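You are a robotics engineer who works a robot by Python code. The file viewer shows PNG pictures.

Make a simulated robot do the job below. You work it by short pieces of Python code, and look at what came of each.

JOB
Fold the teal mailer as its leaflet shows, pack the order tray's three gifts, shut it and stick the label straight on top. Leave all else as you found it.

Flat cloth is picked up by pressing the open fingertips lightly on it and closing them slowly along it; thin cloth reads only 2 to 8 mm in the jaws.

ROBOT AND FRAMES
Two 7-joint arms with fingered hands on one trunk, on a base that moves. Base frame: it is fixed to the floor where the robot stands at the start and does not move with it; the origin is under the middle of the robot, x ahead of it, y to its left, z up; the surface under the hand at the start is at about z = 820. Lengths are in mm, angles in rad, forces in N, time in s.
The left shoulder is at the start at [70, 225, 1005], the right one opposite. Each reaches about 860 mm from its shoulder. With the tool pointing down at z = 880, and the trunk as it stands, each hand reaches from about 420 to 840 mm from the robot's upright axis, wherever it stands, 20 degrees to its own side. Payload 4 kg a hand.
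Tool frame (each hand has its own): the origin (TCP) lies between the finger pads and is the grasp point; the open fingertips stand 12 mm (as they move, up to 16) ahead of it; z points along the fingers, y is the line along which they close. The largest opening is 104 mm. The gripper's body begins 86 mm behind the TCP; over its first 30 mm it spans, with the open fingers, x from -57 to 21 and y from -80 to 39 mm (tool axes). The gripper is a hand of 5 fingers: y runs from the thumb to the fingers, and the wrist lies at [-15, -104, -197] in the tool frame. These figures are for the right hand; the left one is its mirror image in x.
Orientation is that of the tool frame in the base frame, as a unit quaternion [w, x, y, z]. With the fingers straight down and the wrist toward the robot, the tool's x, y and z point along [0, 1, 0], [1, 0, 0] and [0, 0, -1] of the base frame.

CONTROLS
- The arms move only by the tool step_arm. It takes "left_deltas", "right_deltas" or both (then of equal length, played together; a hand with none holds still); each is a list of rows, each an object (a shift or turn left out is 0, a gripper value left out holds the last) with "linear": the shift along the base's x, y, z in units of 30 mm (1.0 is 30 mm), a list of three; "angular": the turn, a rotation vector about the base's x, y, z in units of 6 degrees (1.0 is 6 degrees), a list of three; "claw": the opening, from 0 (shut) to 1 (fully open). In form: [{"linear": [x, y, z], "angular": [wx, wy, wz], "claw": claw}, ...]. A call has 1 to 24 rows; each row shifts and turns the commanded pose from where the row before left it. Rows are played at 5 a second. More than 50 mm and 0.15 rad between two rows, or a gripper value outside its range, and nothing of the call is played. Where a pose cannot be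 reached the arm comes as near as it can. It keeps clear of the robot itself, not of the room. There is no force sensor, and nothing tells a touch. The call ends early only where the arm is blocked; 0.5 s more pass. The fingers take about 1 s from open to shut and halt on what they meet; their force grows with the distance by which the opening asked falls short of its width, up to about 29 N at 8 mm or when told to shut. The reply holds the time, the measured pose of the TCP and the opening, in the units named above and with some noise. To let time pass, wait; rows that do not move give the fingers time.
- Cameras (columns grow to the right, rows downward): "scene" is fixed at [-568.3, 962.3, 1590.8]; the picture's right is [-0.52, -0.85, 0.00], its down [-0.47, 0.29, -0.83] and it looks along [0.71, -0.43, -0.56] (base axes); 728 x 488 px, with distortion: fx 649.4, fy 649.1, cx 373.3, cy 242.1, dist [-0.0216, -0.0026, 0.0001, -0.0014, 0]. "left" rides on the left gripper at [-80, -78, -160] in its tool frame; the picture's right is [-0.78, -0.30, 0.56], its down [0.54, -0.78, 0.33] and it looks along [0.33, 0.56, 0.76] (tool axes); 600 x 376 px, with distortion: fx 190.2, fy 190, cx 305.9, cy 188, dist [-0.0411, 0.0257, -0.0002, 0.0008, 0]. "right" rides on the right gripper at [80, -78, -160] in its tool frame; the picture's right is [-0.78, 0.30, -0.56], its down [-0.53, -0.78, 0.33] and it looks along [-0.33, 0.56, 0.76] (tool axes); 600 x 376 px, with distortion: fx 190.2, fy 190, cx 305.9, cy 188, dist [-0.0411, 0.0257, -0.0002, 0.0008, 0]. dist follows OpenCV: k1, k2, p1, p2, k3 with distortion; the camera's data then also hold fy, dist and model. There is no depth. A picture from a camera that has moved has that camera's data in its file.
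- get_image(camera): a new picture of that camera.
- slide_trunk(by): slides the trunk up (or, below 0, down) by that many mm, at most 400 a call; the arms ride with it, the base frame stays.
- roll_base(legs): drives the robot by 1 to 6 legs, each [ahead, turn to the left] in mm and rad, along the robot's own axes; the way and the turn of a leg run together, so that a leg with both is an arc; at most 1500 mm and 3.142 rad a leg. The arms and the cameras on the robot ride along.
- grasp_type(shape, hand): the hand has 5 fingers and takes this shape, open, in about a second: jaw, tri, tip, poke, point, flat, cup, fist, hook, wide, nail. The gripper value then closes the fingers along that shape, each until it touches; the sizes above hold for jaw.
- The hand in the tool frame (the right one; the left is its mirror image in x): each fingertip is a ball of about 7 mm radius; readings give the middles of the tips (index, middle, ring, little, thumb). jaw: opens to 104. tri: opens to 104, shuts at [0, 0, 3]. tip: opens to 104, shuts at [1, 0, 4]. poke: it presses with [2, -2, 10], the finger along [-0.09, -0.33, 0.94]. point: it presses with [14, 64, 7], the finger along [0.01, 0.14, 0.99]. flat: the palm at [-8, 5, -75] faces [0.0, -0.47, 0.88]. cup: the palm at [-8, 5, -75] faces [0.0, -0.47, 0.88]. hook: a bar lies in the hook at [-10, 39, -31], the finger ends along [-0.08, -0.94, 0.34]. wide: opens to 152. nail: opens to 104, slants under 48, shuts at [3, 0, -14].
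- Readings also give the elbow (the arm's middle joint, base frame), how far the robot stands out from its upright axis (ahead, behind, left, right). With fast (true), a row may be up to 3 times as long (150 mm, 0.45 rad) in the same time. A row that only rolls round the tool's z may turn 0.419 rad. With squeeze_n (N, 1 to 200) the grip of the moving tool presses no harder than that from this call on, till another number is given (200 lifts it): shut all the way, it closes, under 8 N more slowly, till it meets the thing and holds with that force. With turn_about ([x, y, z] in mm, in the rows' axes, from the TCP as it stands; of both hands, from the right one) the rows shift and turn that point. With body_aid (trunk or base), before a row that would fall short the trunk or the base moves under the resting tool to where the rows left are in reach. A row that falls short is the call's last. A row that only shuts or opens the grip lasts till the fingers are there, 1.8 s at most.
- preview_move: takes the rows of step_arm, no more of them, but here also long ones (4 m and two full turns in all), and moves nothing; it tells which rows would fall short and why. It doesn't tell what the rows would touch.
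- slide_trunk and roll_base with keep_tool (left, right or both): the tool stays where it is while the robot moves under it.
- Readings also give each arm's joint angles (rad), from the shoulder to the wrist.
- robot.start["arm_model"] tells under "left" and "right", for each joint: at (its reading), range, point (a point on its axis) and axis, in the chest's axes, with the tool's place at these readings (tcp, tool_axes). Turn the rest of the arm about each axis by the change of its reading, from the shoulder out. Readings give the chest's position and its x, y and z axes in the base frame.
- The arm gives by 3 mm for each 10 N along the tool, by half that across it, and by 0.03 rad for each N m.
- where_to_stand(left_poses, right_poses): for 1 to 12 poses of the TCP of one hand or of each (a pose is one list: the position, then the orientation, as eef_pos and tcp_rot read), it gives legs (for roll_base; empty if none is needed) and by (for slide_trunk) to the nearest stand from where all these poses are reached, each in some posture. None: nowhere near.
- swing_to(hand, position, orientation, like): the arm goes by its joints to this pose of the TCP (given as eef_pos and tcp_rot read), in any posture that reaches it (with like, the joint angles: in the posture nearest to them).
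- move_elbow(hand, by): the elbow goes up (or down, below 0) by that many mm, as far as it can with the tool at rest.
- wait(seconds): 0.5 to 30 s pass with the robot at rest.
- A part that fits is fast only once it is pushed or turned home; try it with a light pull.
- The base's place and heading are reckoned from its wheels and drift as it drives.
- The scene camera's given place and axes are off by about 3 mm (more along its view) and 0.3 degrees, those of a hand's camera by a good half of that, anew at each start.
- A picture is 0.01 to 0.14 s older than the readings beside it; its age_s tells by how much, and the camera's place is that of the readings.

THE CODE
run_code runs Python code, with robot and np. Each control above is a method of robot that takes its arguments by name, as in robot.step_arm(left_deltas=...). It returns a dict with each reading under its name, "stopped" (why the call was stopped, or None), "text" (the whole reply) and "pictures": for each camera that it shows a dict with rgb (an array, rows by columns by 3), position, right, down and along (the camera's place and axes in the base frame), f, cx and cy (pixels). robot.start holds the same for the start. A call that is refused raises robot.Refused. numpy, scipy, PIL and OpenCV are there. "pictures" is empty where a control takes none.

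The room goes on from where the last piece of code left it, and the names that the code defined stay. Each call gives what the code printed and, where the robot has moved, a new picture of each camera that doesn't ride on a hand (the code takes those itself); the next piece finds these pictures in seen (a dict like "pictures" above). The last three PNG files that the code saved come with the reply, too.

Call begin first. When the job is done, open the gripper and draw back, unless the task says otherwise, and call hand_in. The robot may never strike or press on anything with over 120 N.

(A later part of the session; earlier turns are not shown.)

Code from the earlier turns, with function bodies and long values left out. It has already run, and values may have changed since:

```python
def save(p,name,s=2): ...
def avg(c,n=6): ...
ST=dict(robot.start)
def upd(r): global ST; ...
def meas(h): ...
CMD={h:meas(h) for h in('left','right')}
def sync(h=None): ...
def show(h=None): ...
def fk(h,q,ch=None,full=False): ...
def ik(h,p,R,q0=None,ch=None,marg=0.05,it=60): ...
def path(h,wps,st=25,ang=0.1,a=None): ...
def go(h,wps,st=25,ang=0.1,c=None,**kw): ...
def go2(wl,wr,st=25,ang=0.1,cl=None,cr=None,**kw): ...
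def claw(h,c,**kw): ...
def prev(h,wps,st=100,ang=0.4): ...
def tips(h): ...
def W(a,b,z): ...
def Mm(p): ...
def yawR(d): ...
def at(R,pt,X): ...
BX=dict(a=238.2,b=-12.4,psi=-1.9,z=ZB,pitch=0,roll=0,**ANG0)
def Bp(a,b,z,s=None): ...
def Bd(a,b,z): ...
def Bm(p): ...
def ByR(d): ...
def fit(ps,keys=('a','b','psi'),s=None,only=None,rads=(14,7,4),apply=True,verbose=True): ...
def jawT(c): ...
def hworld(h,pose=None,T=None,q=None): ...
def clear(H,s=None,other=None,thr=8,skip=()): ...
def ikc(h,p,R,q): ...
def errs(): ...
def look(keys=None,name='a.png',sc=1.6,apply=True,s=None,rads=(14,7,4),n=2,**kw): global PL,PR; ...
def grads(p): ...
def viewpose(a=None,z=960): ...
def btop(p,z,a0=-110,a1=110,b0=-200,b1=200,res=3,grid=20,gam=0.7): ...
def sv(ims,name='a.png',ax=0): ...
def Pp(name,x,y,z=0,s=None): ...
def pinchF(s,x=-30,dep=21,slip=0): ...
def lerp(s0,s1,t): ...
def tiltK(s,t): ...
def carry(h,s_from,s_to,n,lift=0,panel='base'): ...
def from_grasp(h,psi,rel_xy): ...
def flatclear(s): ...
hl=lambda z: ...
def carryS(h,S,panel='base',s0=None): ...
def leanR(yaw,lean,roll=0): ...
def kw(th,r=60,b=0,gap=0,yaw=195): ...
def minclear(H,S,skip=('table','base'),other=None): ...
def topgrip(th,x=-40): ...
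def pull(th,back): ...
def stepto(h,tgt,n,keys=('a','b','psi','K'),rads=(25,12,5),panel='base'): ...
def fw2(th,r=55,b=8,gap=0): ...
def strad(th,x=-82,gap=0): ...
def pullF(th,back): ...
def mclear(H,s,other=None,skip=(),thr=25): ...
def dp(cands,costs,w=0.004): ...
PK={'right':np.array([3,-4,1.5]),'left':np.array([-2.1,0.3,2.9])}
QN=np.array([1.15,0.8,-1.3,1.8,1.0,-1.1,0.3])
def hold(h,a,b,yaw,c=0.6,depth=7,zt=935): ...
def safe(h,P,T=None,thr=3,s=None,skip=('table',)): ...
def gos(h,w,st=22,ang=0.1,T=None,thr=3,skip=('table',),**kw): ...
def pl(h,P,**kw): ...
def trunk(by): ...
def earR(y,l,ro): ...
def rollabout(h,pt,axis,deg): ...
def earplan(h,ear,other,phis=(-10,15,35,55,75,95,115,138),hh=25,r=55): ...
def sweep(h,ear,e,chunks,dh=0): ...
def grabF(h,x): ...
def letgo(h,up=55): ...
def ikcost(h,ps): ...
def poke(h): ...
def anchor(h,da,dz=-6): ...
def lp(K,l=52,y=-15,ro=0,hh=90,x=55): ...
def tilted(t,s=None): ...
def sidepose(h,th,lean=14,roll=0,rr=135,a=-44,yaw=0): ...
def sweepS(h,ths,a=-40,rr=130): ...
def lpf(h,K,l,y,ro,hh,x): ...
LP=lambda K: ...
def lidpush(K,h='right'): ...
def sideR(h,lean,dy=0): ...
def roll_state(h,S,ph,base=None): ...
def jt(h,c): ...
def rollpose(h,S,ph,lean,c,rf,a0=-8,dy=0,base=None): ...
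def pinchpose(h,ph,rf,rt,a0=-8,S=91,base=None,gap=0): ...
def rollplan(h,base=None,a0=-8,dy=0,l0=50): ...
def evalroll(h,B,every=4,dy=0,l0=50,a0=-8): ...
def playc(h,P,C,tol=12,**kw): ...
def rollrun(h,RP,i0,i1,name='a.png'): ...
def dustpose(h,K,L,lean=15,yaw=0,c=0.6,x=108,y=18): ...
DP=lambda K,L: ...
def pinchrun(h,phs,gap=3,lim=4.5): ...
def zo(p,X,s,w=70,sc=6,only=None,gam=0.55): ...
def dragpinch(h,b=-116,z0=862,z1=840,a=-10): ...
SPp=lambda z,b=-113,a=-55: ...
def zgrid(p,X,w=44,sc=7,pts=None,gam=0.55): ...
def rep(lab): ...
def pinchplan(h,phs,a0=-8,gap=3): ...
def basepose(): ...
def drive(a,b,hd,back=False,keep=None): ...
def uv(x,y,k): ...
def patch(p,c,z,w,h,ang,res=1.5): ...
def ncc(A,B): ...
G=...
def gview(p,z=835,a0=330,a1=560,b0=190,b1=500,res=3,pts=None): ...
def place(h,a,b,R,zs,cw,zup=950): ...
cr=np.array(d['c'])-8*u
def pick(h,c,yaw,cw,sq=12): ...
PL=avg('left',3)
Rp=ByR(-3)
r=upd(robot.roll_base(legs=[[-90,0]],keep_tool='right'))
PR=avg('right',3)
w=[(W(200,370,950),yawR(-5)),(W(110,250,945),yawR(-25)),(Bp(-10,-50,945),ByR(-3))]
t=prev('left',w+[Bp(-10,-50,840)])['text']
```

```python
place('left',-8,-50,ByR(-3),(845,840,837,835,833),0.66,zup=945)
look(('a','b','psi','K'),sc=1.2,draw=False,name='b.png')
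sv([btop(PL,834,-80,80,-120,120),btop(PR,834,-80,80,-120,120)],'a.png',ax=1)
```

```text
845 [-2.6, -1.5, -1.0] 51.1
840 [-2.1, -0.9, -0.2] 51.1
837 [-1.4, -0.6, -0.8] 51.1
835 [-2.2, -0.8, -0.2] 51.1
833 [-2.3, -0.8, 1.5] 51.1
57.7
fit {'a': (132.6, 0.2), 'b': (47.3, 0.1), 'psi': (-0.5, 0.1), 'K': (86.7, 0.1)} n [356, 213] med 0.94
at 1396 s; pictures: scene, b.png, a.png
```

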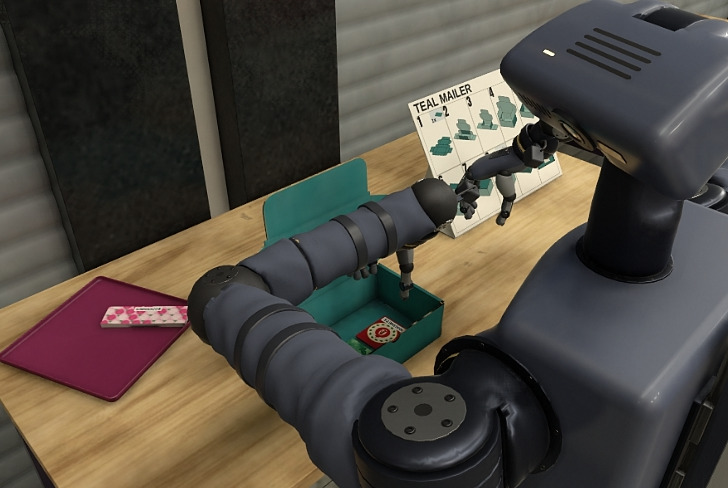

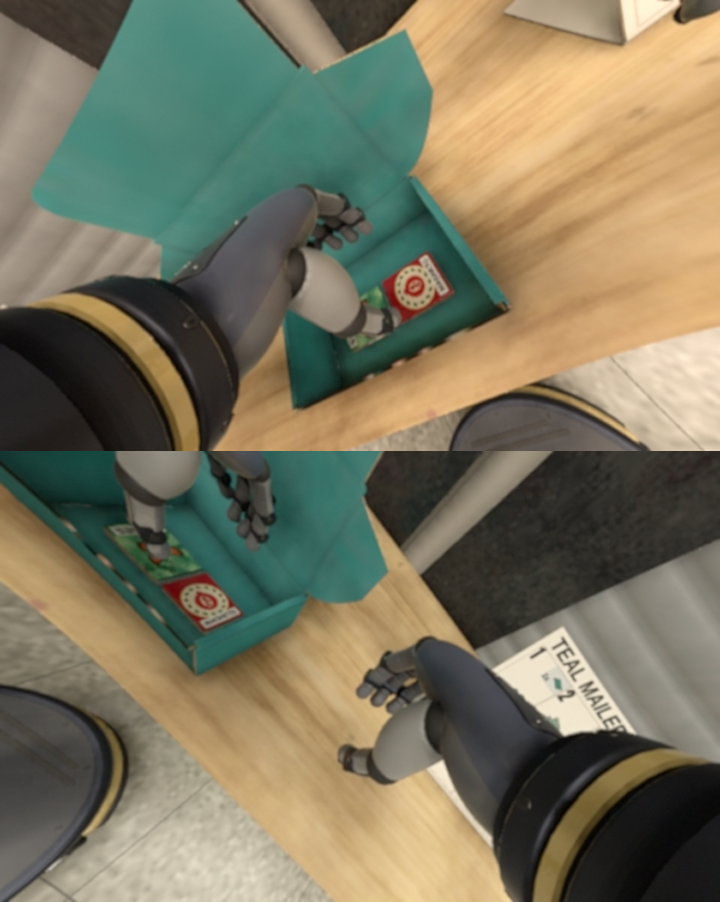

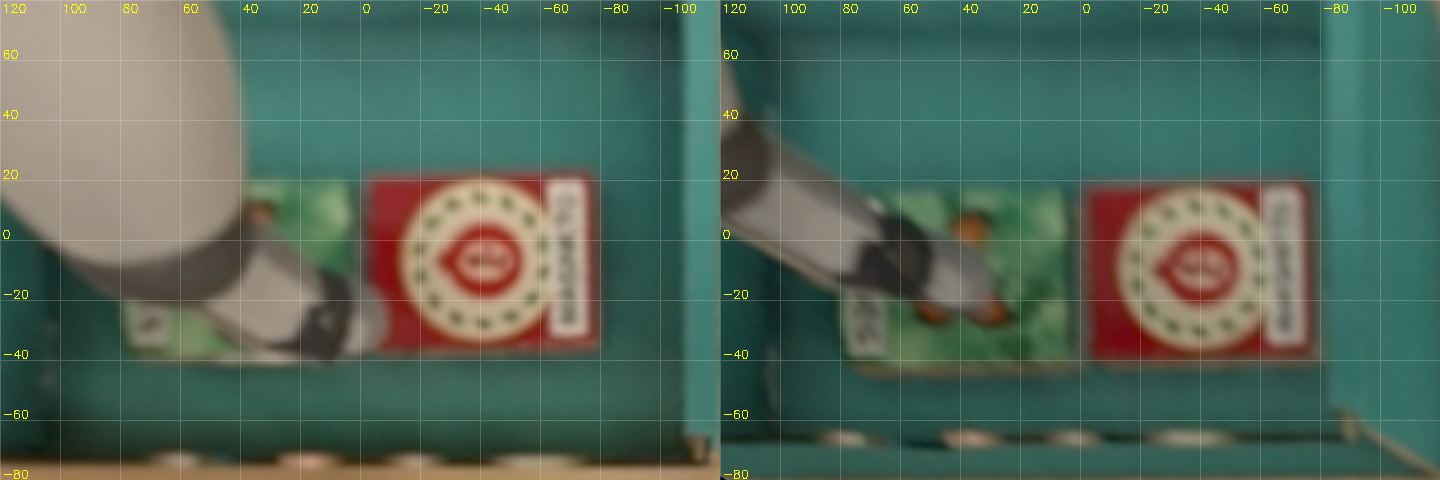

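```python
gos('left',[(W(110,250,945),yawR(-25)),(W(200,380,950),yawR(-10)),(W(330,400,950),yawR(-20))],c=0.62,T=jawT(.7))
r=upd(robot.roll_base(legs=[[85,0]],keep_tool='both'));upd(robot.wait(seconds=1.5));sync();print(r['stopped'],basepose())
u=np.array([np.cos(np.radians(46)),np.sin(np.radians(46))]);cp=np.array(G['pink']['c'])-4*u
gos('left',[(W(cp[0],cp[1],900),yawR(-44)),W(cp[0],cp[1],875)],T=jawT(.62))
upd(robot.wait(seconds=0.5));PL=avg('left',4);sv([gview(PL,a0=350,a1=560,b0=170,b1=400,pts=Mm(tips('left')))]);print(errs())
```

```text
None (-262, 138, np.float64(-0.2))
[[0.3, 0.8, 0.7], [-0.0, -0.2, 0.0]]
at 1409 s; pictures: scene, a.png
```

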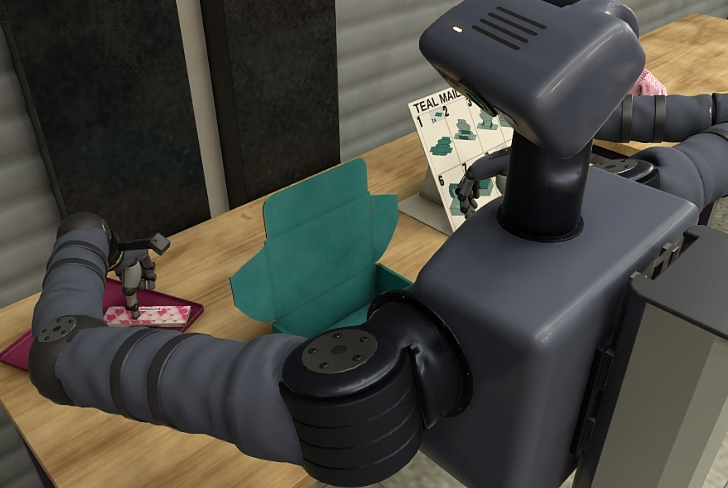

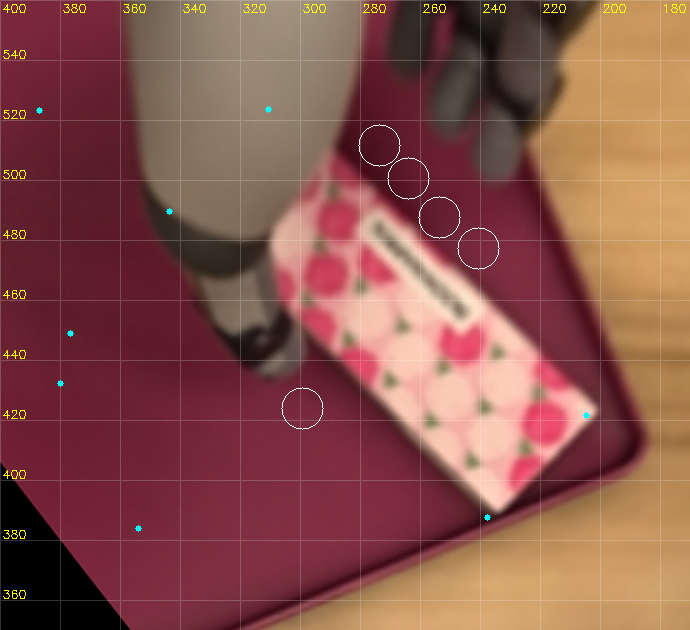

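```python
zg=pick('left',cp+[2,-3.5],-44,0.62,sq=15)
go('left',[CMD['left'][0]+[0,0,40]],st=12,tol=9)
PL=avg('left',3);save(PL,'a.png',2)
```

```text
840 [0.9, 0.3, -0.6] [[479.0, 236.9, 834.1], [489.6, 250.0, 833.8], [425.5, 295.4, 835.3]]
836 [1.5, 1.0, 0.8] [[479.6, 237.5, 831.6], [490.2, 250.6, 831.3], [426.3, 296.1, 832.6]]
834 [1.6, 1.1, 2.3] [[479.7, 237.6, 831.1], [490.3, 250.6, 830.8], [426.4, 296.2, 832.1]]
832 [1.0, -0.3, 4.9] [[479.1, 236.2, 831.7], [489.7, 249.2, 831.4], [425.5, 295.9, 832.6]]
grip 39.8 [[-6.1, 26.8, 3.7], [10.9, 27.4, 4.2], [27.5, 25.2, 0.5], [42.6, 22.6, -12.0], [-1.0, -30.2, 2.9]] [-0.2, 1.1, 2.0] [453.8059233  269.09056124 837.        ]
lifted 39.8
at 1419 s; pictures: scene, a.png
```

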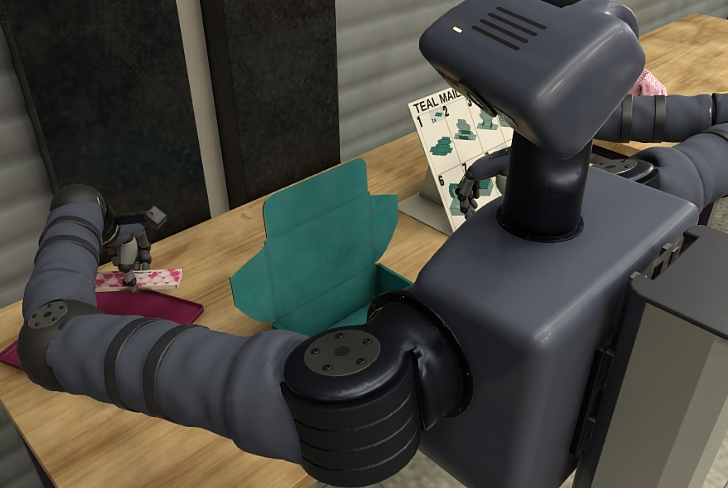

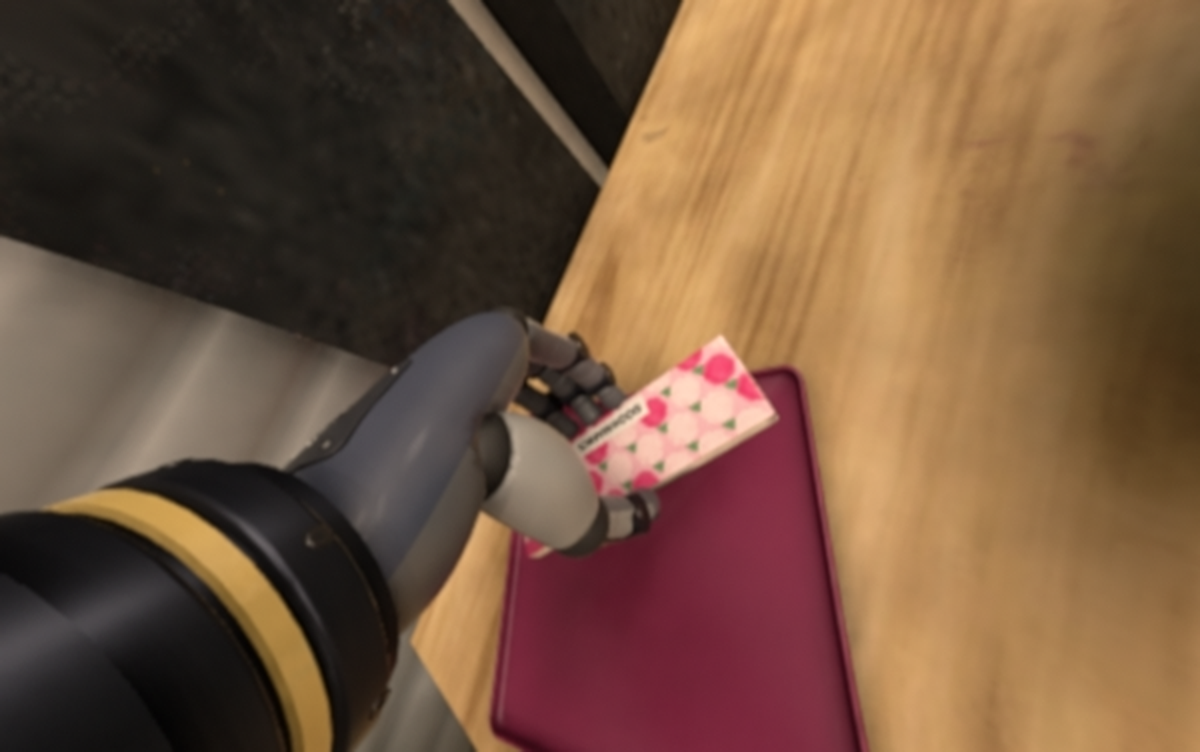

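```python
go('left',[(W(390,390,950),yawR(-25))],st=16,ang=0.07,tol=9)
r=upd(robot.roll_base(legs=[[-90,0]],keep_tool='right'));upd(robot.wait(seconds=1.5));sync();print(r['stopped'],basepose(),ST['left_grip_width'])
PR=avg('right',3);fit([PR],keys=('a','b','psi','K'),rads=(25,12,5),apply=True)
w=[(W(200,385,950),yawR(-10)),(W(105,255,945),yawR(-22)),(Bp(-10,-4,945),ByR(0))]
t=prev('left',w+[Bp(-10,-4,846)])['text'];print(t[:100])
gos('left',w,st=18,ang=0.08,T=jawT(.55))
look(('a','b','psi','K'),sc=1.3,name='b.png')
gos('left',[Bp(-9,-4,865)],st=14,T=jawT(.6));print(ST['left_grip_width'],errs())
look(None,sc=1.5,draw=False)
```

```text
None (-354, 138, np.float64(-0.1)) 39.0
fit {'a': (132.3, 0.1), 'b': (46.2, 0.2), 'psi': (-0.5, 0.1), 'K': (86.9, 0.2)} n [209] med 0.13
every row is in reach
left fingertips at the last pose, as now bent (base frame): [[167.0, 533.0, 843.0], [164.0, 550.0, 842.0], [156.0, 565.0, 847.0], [153.0, 579.0, 859.0], [110.0, 526.0, 844.0]]
every row is in reach
left fingertips at the last pose, as now bent (base frame): [[167.0, 533.0, 84
fit {'a': (131.7, 0.1), 'b': (45.2, 0.1), 'psi': (-0.4, 0.1), 'K': (86.6, 0.1)} n [259, 210] med 0.7
39.7 [[-1.9, -1.0, 1.7], [-1.2, -1.4, -0.3]]
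at 1433 s; pictures: scene, b.png, a.png
```

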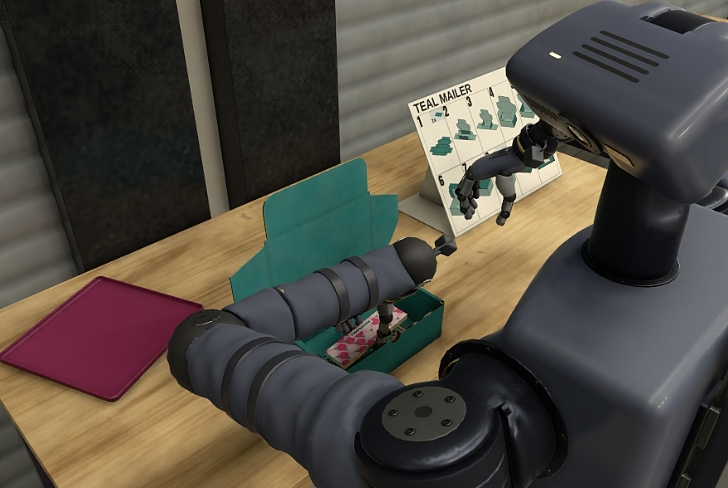

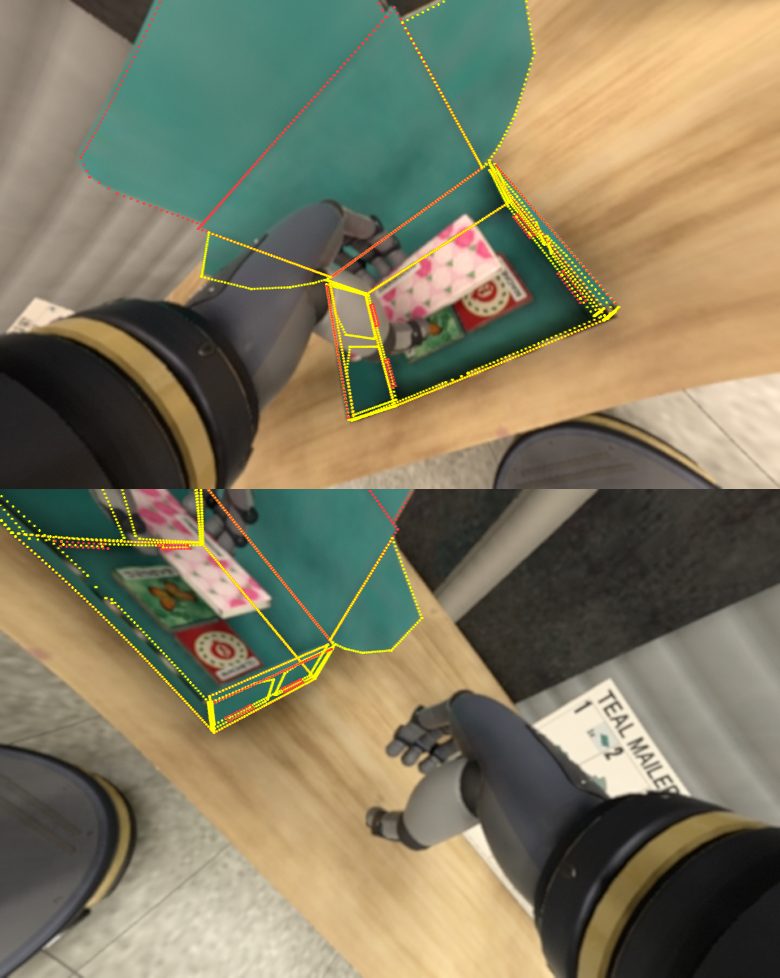

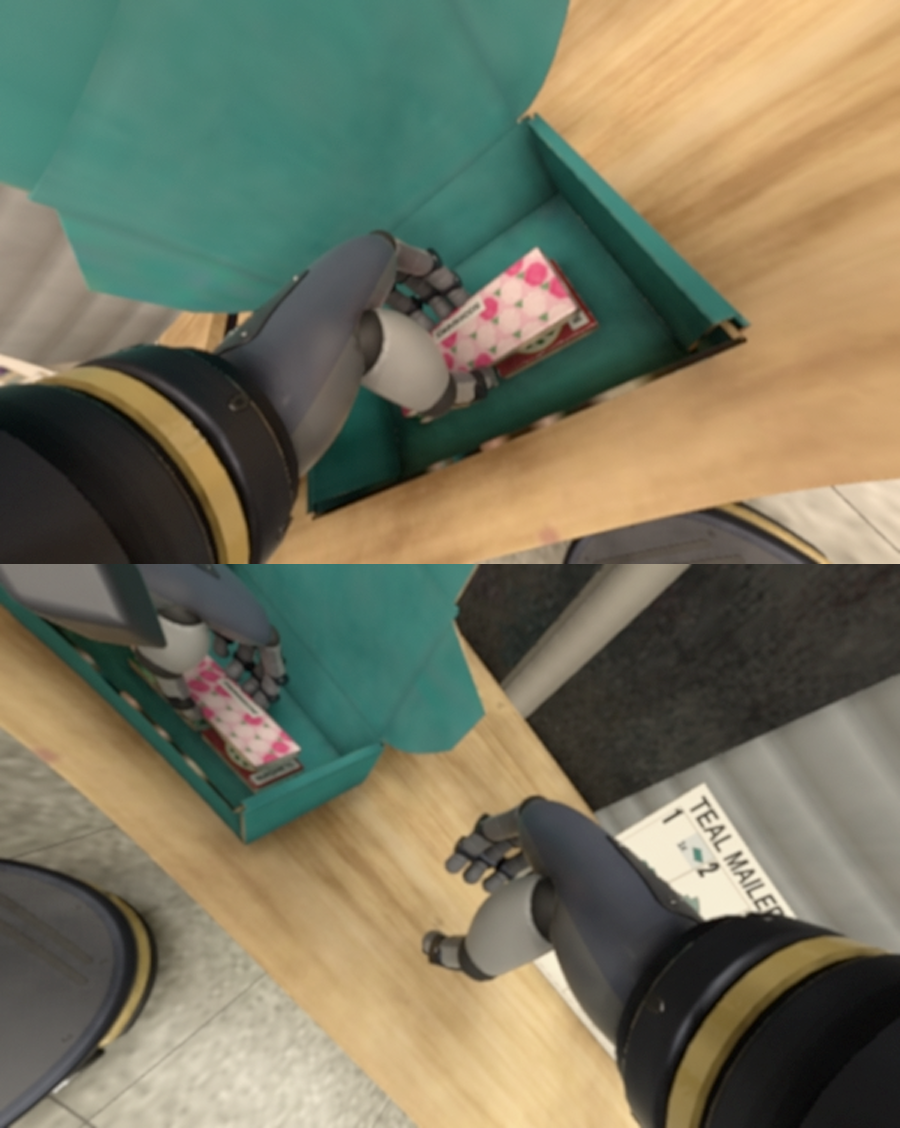

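```python
place('left',-7,-4,ByR(-3),(855,850,847,845,843,841),0.62,zup=945)
gos('left',[(W(90,290,980),yawR(-30))],T=jawT(.62))
look(('a','b','psi','K'),sc=1.2,draw=False,name='b.png')
sv([btop(PL,845,-80,80,-120,120),btop(PR,845,-80,80,-120,120)],'a.png',ax=1)
```

```text
855 [-0.3, -0.7, 1.4] 39.7
850 [-0.4, -0.7, 3.1] 39.7
847 [-0.6, -0.8, 3.2] 39.4
845 [-0.8, -0.8, 5.0] 39.4
66.1
fit {'a': (132.6, 0.1), 'b': (47.3, 0.2), 'psi': (-0.5, 0.1), 'K': (85.8, 0.2)} n [281, 208] med 0.62
at 1442 s; pictures: scene, b.png, a.png
```

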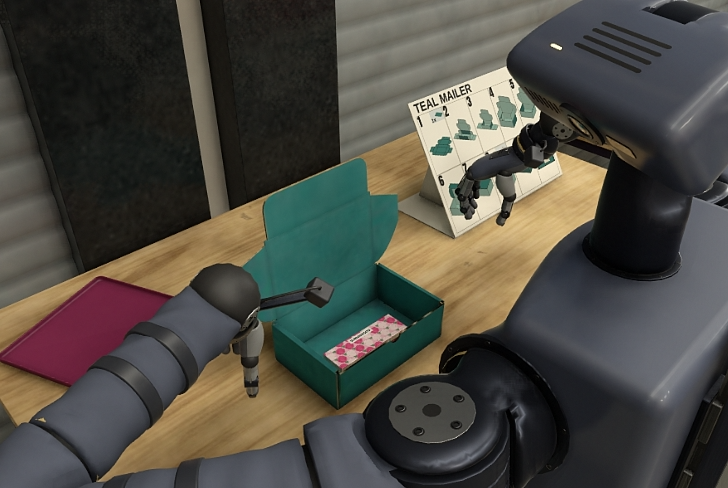

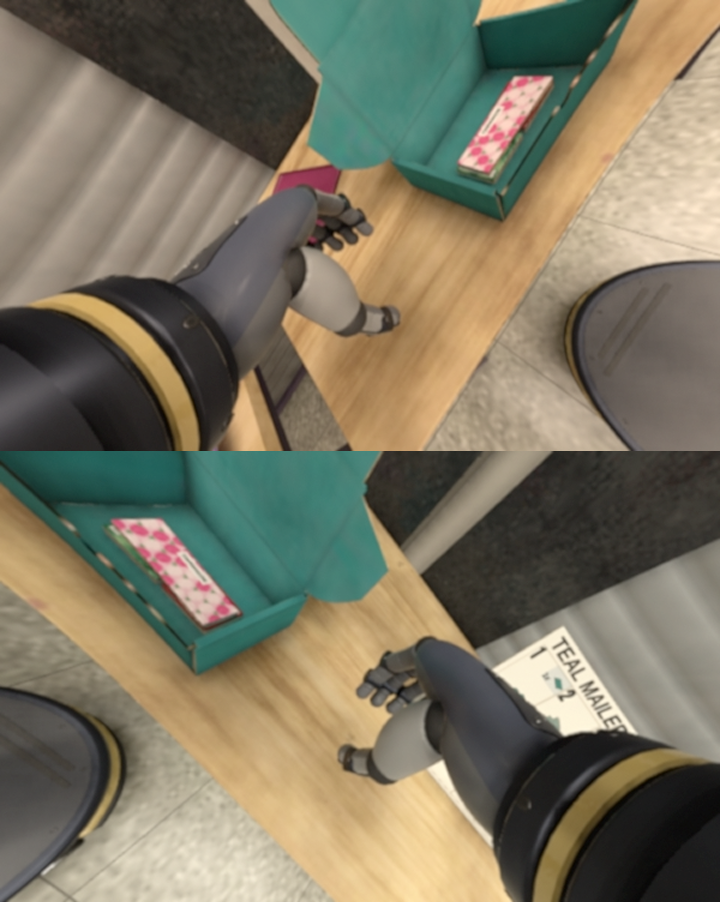

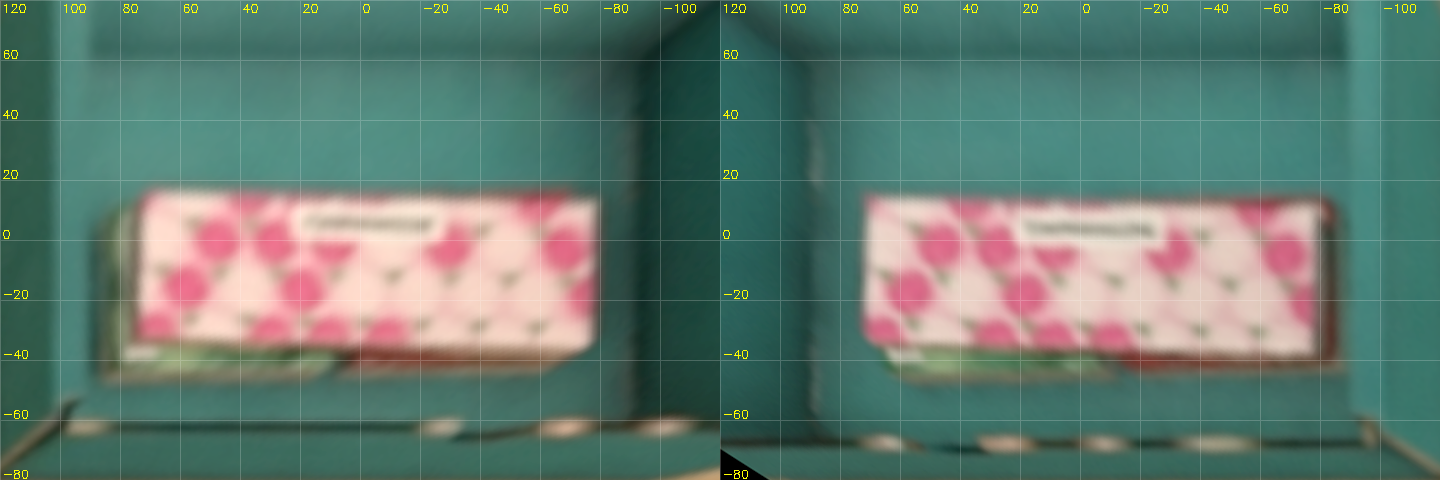

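```python
r=upd(robot.roll_base(legs=[[-200,0]]));upd(robot.wait(seconds=1));sync();print(r['stopped'],basepose())
drive(-410,47,0)
print([Mm(meas(h)[0]).round() for h in('left','right')],ST['chest position'])
go2([(W(40,290,990),yawR(-25))],[(W(40,-180,990),yawR(25))],st=25,tol=9)
look(('a','b','psi','K'),sc=1.3,rads=(25,12,5));fit([PL,PR],keys=('a','b','psi','K','LID','DL','DR','T'),apply=False);show()
```

```text
None (-550, 136, np.float64(0.2))
None (-411, 46, np.float64(-0.9))
[array([ 29., 194., 980.]), array([  26., -322.,  988.])] [-381.8, 420.1, 1186.9]
fit {'a': (129.9, 0.1), 'b': (46.0, 0.1), 'psi': (-0.5, 0.1), 'K': (86.9, 0.4)} n [290, 314] med 0.39
fit {'a': (129.9, 0.1), 'b': (46.0, 0.1), 'psi': (-0.5, 0.1), 'K': (85.7, 1.1), 'LID': (1.1, 1.7), 'DL': (0.3, 3.5), 'DR': (5.1, 3.9), 'T': (0.0, 50.0)} n [288, 310] med 0.41
left pos [  5.9 757.  991.2] err [ 0.9 -0.5  1.2] rerr [ 0.1 -0.1 -0.4] grip 66.1 elbow [-339.8, 985.1, 1177.1] q [1.422, 1.356, -1.41, 2.286, 1.216, -1.044, 0.586]
right pos [108.1 299.8 989.7] err [-1.1  0.6 -0.3] rerr [ 0. -0. -0.] grip 40.3 elbow [-85.4, -59.0, 1147.2] q [1.197, 1.23, -1.148, 2.283, 1.162, -1.162, 0.625]
at 1454 s; pictures: scene, a.png
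```

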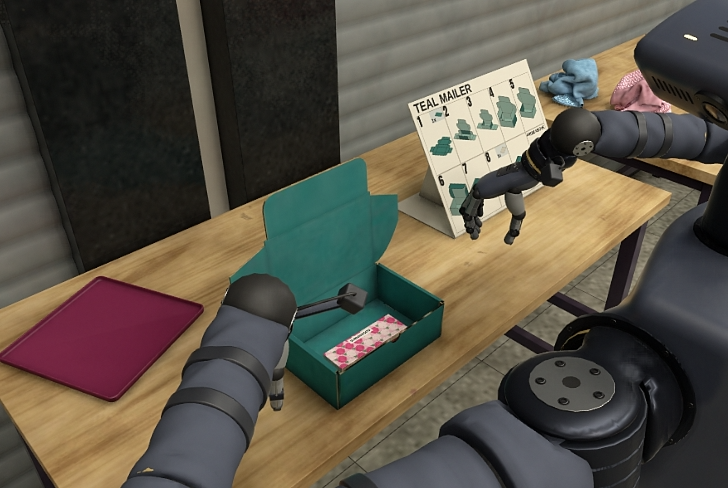

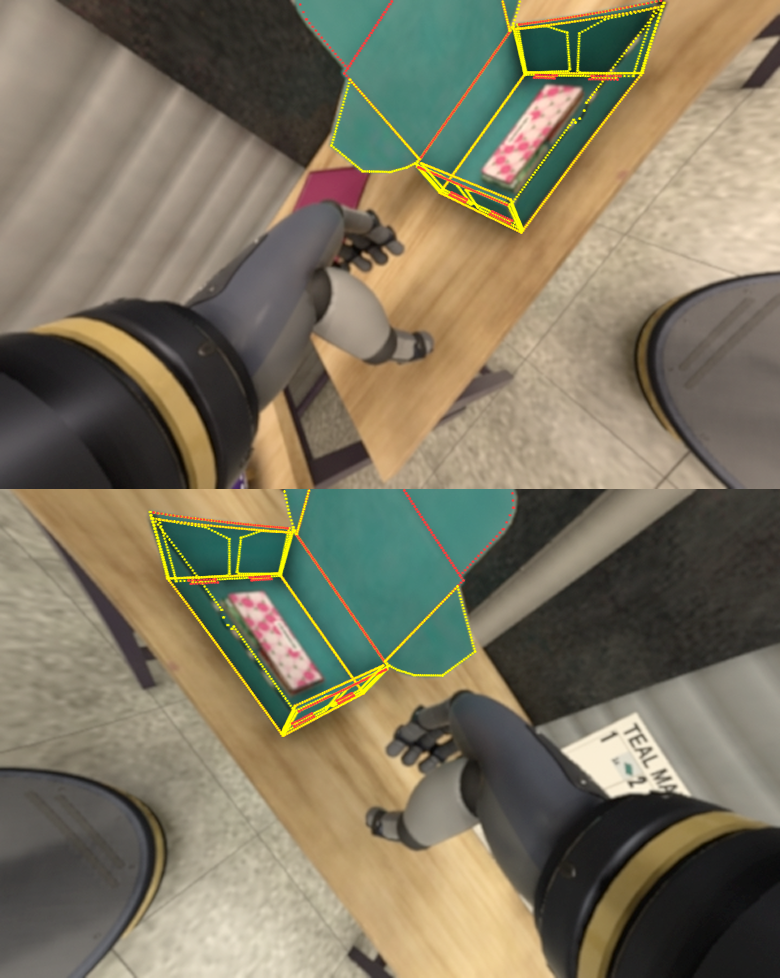

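```python
BX['K']=86.5
def dstate(D,ph):
    return dict(BX,**{D:ph,'K':np.interp(ph,[0,12,80,120],[BX['K'],91.5,91.5,88]),'LID':np.interp(ph,[0,8,25,55,90,120],[BX['LID'],1,5,5,2,0])})
def dustplan(h,other,phis=(-14,10,35,55,75,95,112,128),hh=78,r=55):
    g=1 if h=='left' else -1;D='DL' if g>0 else 'DR'
    grid=[(g*y,l,g*ro) for y in range(-135,1,15) for l in (0,15,30,45) for ro in (-30,0,30)]
    C=[];K=[]
    for ph in phis:
        s=dstate(D,ph);X=Pp(D,g*hh,r,-9,s);s[D]=max(ph,0);cs=[];ks=[]
        for y,l,ro in grid:
            ps=at(earR(y,l,ro),PK[h],X);H=hworld(h,ps,'poke')
            c=clear(H,s,other,thr=16,skip=(('It',D),));m=min([v+(12 if k=='Im-'+D else 2) for k,v in c.items()]+[16])
            k=(16-m)**2*0.1;cs.append(ps);ks.append(k+(ikcost(h,ps) if k<20 else 100))
        C.append(cs);K.append(ks)
    idx=dp(C,K);print(D,[(grid[j],round(float(K[i][j]),1)) for i,j in enumerate(idx)])
    Gd=np.array([grid[j] for j in idx])
    return lambda ph,off=9,dr=0:at(earR(*[np.interp(ph,phis,Gd[:,i]) for i in range(3)]),PK[h],Pp(D,g*hh,r+dr,-off,dstate(D,ph)))
HP=(Bp(-8,-25,830),leanR(12,0))
H=hworld('right',HP,jawT(.76));print(clear(H,dict(BX,K=92,LID=10,DL=125),thr=15,skip=('table','base')))
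dL=dustplan('left',H)
q=np.array(QN)
for i,p in enumerate(range(-14,128,10)):
    ps=dL(p);q,e=(ik('left',ps[0],ps[1],q) if i==0 else ikc('left',ps[0],ps[1],q));print(p,Bm(ps[0]).round(),q.round(2),round(e,1))
```

```text
{'Tm-F': 6, 'Tt-F': 7, 'Tp-F': 9, 'Lt-K': 14, 'Lm-K': 14, 'Rm-K': 15, 'Rp-K': 15}
DL [((-105, 45, -30), 3.6), ((-105, 45, -30), 1.6), ((-90, 45, -30), 0.4), ((-75, 45, -30), 0.4), ((-45, 45, -30), 0.9), ((-30, 45, -30), 1.6), ((-15, 45, -30), 1.6), ((-15, 45, -30), 2.5)]
-14 [110. 164. 977.] [ 1.2   0.43 -0.91  0.45  2.36 -1.56 -1.3 ] 0.0
-4 [101. 167. 977.] [ 1.12  0.46 -0.74  0.58  2.22 -1.55 -1.23] 0.0
6 [ 84. 168. 978.] [ 1.02  0.51 -0.62  0.76  2.15 -1.52 -1.14] 0.0
16 [ 64. 168. 978.] [ 0.87  0.57 -0.52  1.02  2.11 -1.42 -1.03] 0.0
26 [ 52. 166. 976.] [ 0.73  0.62 -0.42  1.23  2.05 -1.28 -0.92] 0.0
36 [ 42. 163. 975.] [ 0.61  0.64 -0.35  1.4   1.97 -1.15 -0.81] 0.0
46 [ 34. 158. 974.] [ 0.49  0.67 -0.29  1.58  1.86 -0.99 -0.68] 0.0
56 [ 26. 152. 973.] [ 0.38  0.7  -0.27  1.75  1.71 -0.81 -0.5 ] 0.0
66 [ 20. 144. 974.] [ 0.28  0.76 -0.33  1.98  1.18 -0.54  0.06] 0.0
76 [ 16. 136. 974.] [ 0.15  0.53 -0.23  2.14  0.54 -0.71  0.46] 0.0
86 [ 15. 126. 975.] [ 0.12  0.38 -0.23  2.2   0.26 -0.82  0.57] 0.0
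96 [ 16. 116. 977.] [ 0.12  0.26 -0.28  2.22 -0.02 -0.9   0.67] 0.0
106 [ 19. 106. 978.] [ 0.14  0.17 -0.38  2.21 -0.32 -1.    0.82] 0.0
116 [ 24.  97. 980.] [ 0.19  0.15 -0.48  2.18 -0.5  -1.09  0.96] 0.0
126 [ 29.  88. 980.] [ 0.24  0.18 -0.54  2.15 -0.52 -1.13  1.03] 0.0
at 1454 s; pictures: none, as the robot has not moved
```

```python
print(clear(hworld('right',(Bp(-6,-25,830),ByR(0)),jawT(.74)),dict(BX,K=92,LID=10,DL=125),thr=15,skip=('table','base')))
claw('right',0.74);poke('left');sync()
gos('right',[(Bp(-20,-25,950),ByR(0))],T=jawT(.74))
def hold2(h,b,depth=8):
    R=ByR(0);gos(h,[(Bp(-7,b,905),R),Bp(-6,b,850)],T=jawT(.74),thr=1.5,st=15,skip=('table','base'))
    k=0 if h=='left' else 1;e=np.array(errs()[k]);print(e,Bm(tips(h))[[0,1,4]].round(1).tolist())
    go(h,[Bp(-6-e[0],b,840-e[2]),Bp(-6-e[0],b,834.5-depth-e[2])],st=5,tol=16);print('hold',errs(),Bm(tips(h))[[0,1,4]].round(1).tolist())
hold2('right',-25)
look(('a','b','psi','K'),sc=1.2,name='b.png')
dL=dustplan('left',hworld('right'))
P0=dL(-14);w=[(P0[0]+Bd(-60,130,20),earR(-70,30,-15)),(P0[0]+Bd(5,55,5),P0[1]),P0]
print(prev('left',w+[dL(p) for p in range(0,128,15)])['text'][:150])
safe('left',path('left',w,20),T='poke',thr=2)
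```

```text
{'Tm-F': 7, 'Tt-F': 8, 'Tp-F': 11}
tip [-3.2  0.1  3.2] [ -6.2  -2.9 -41.4]
[-0.1  0.9  1.3] [[39.3, -18.0, 847.4], [38.2, -34.5, 847.7], [-52.2, -25.1, 848.0]]
hold [[-1.1, 0.1, -0.8], [1.3, 1.7, 9.3]] [[40.8, -17.1, 830.8], [39.5, -33.2, 831.9], [-52.6, -23.7, 831.2]]
fit {'a': (130.1, 0.2), 'b': (47.3, 0.1), 'psi': (-0.8, 0.1), 'K': (86.3, 0.2)} n [261, 109] med 0.84
DL [((-105, 45, -30), 2.5), ((-105, 45, -30), 1.6), ((-90, 45, -30), 0.4), ((-75, 45, -30), 0.1), ((-60, 45, -30), 2.6), ((-45, 45, -30), 1.6), ((-30, 45, -30), 1.6), ((-30, 45, -30), 3.6)]
left hand would fall short: row 4, 5 (row 4: the arm is stretched; short by 10.0 mm and 0.052 rad; another posture of the arm reaches the last pose; with body_aid the robot looks for a place from which the rows are in reach)
left fingertips at the last pose, as now bent (base frame): [[156.0, 635.0, 978.0], [118.0, 656.0, 1007.0], [109.0, 672.0, 1005.0], [103.0, 684.0, 1005.0], [124.0, 641.0, 1009.0]]
left hand would fall short: row 4, 5 (row 4: the arm is stretched; short by 10.0 mm and 0.052 rad; another posture of the arm reaches the last pose; w
UNSAFE 17 [(13, 17, {}), (14, 83, {}), (15, 5, {})]
Traceback (most recent call last):
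  File "code199", line 13, in <module>
    safe('left',path('left',w,20),T='poke',thr=2)
    ~~~~^^^^^^^^^^^^^^^^^^^^^^^^^^^^^^^^^^^^^^^^^
  File "code84", line 12, in safe
    if bad: print('UNSAFE',len(P),bad[:6]);raise Stop()
                                           ^^^^^^^^^^^^
Stop
at 1466 s; pictures: scene, b.png
```

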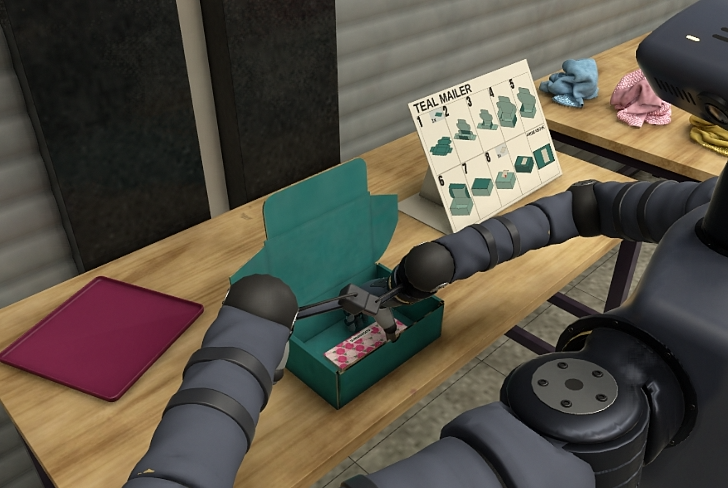

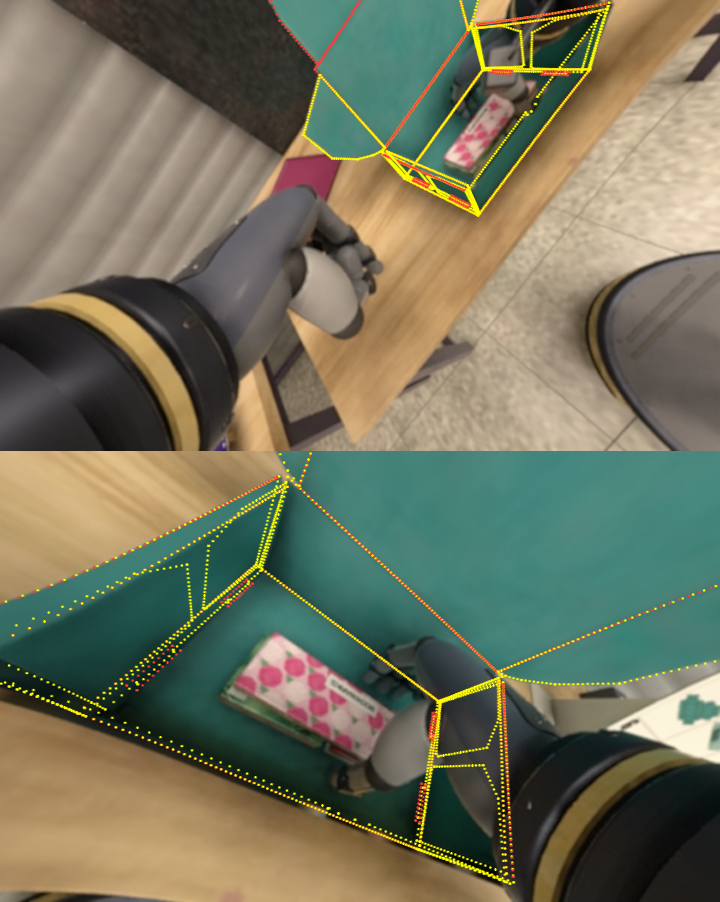

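```python
ikcost0=ikcost
def ikcost(h,ps):
    q,e=ik(h,ps[0],ps[1],QN,it=25,marg=0.12)
    if e>1: return 100+e
    el=fk(h,q,full=True)[2][3]
    return max(0,900-el[2])*0.2+max(0,0.5-abs(q[5]))*5+max(0,0.85-q[3])*40
dL=dustplan('left',hworld('right'))
P0=dL(-12);w=[(P0[0]+Bd(-60,110,20),earR(-60,30,-15)),(P0[0]+Bd(0,40,5),P0[1]),P0]
print(prev('left',w+[dL(p) for p in range(0,128,15)])['text'][:250])
safe('left',path('left',w,20),T='poke',thr=2)
for p in (0,10,20,35): print(p,{k:round(v,1) for k,v in clear(hworld('left',dL(p),'poke'),dstate('DL',p),thr=6).items()})
```

```text
DL [((-75, 45, 0), 10.0), ((-90, 45, -30), 3.6), ((-90, 45, -30), 0.4), ((-75, 45, -30), 0.1), ((-60, 45, -30), 2.6), ((-45, 45, -30), 1.6), ((-30, 45, -30), 1.6), ((-30, 45, -30), 3.6)]
every row is in reach
left fingertips at the last pose, as now bent (base frame): [[155.0, 635.0, 978.0], [118.0, 656.0, 1007.0], [109.0, 672.0, 1005.0], [103.0, 684.0, 1005.0], [124.0, 641.0, 1008.0]]
every row is in reach
left fingertips at the last pose, as now bent (base frame): [[155.0, 635.0, 978.0], [118.0, 656.0, 1007.0], [109.0, 672.0, 1005.0], [103.0, 684.0, 1005.0], [124.0, 641.0, 1008.0]]
0 {'It-DL': 0, 'Ip-DL': 1, 'Im-DL': 2}
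10 {'It-DL': 0, 'Im-DL': 5}
20 {'It-DL': 1, 'Im-DL': 6}
35 {'It-DL': 1, 'Im-DL': 5}
at 1466 s; pictures: scene
```

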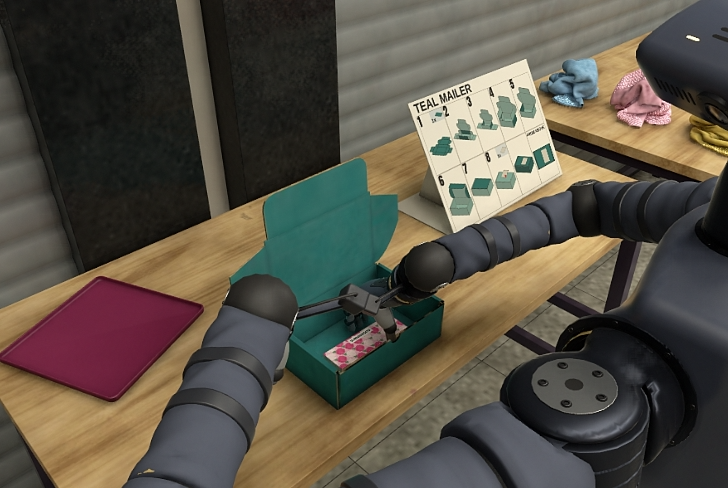

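```python
go('left',w,st=20,tol=9);show('left')
def dsweep(h,e,tt,name='a.png'):
    D='DL' if h=='left' else 'DR'
    pl(h,[e(p) for p in tt]);print(tt[-1],errs())
    return look(('a','b','psi','K','LID',D),s=dstate(D,tt[-1]-3),apply=False,sc=1.4,n=2,name=name,rads=(22,10,5))
s=dsweep('left',dL,list(range(-10,31,3)),'b.png')
if abs(s['psi']-BX['psi'])<2 and s['LID']<14: s=dsweep('left',dL,list(range(33,61,3)))
```

```text
left pos [216.2 725.1 976.5] err [-2.6  0.4 -1.5] rerr [-0.4  0.   0. ] grip 0.0 elbow [-171.0, 889.9, 1050.3] q [0.993, 0.665, -0.869, 0.984, 2.452, -1.15, -1.473]
29 [[-0.3, -0.4, -0.7], [0.3, 1.9, 9.9]]
fit {'a': (130.1, 0.2), 'b': (46.3, 0.1), 'psi': (-0.6, 0.1), 'K': (90.2, 0.5), 'LID': (11.1, 0.7), 'DL': (19.9, 0.5)} n [336, 85] med 0.85
60 [[-0.6, 0.3, -1.4], [0.0, 2.2, 10.1]]
fit {'a': (132.7, 0.1), 'b': (46.9, 0.1), 'psi': (-0.7, 0.1), 'K': (91.1, 0.5), 'LID': (9.8, 0.9), 'DL': (52.3, 0.8)} n [347, 93] med 0.59
at 1476 s; pictures: scene, b.png, a.png
```

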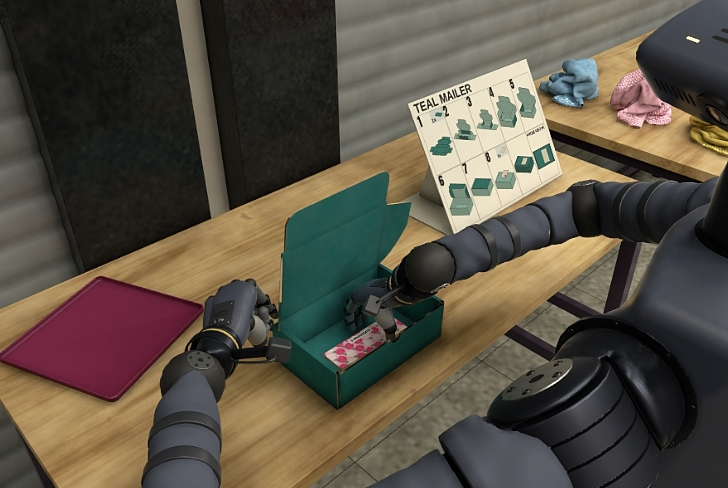

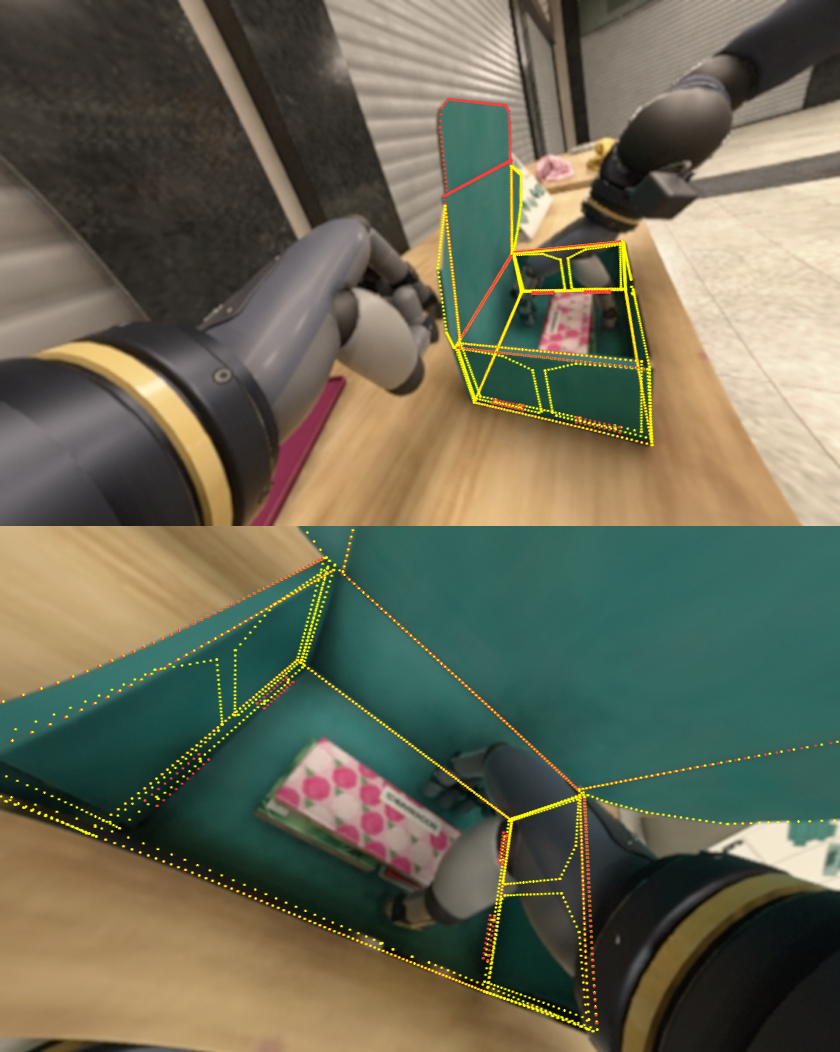

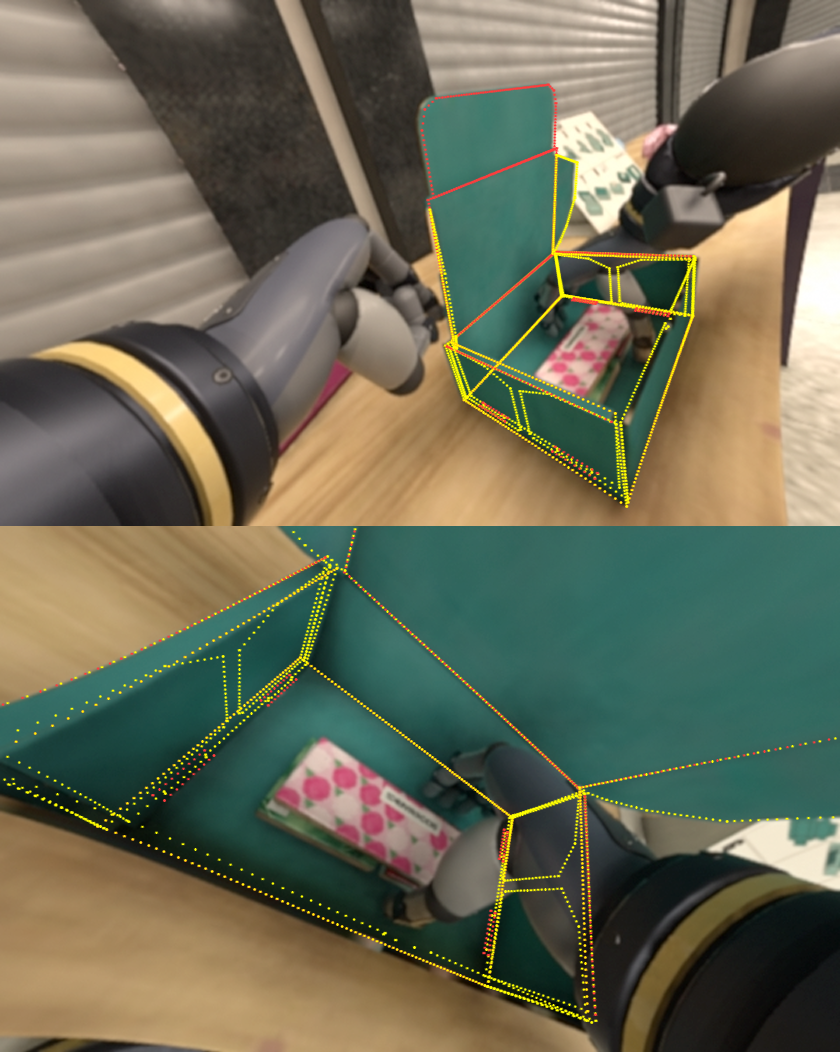

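```python
s=dsweep('left',dL,list(range(63,94,3)),'b.png')
if abs(s['psi']-BX['psi'])<2 and s['LID']<14: s=dsweep('left',dL,list(range(96,119,3)))
```

```text
93 [[-2.3, 1.8, -1.4], [0.2, 2.3, 10.1]]
fit {'a': (131.5, 0.1), 'b': (47.3, 0.1), 'psi': (-0.5, 0.1), 'K': (92.1, 0.4), 'LID': (3.1, 0.5), 'DL': (86.9, 1.2)} n [215, 90] med 0.4
117 [[-2.5, 2.1, -3.8], [1.5, 2.6, 8.0]]
fit {'a': (133.5, 0.3), 'b': (47.1, 0.1), 'psi': (-1.0, 0.1), 'K': (90.6, 0.4), 'LID': (-2.1, 0.5), 'DL': (144.0, 50.0)} n [124, 97] med 0.53
at 1482 s; pictures: scene, b.png, a.png
```

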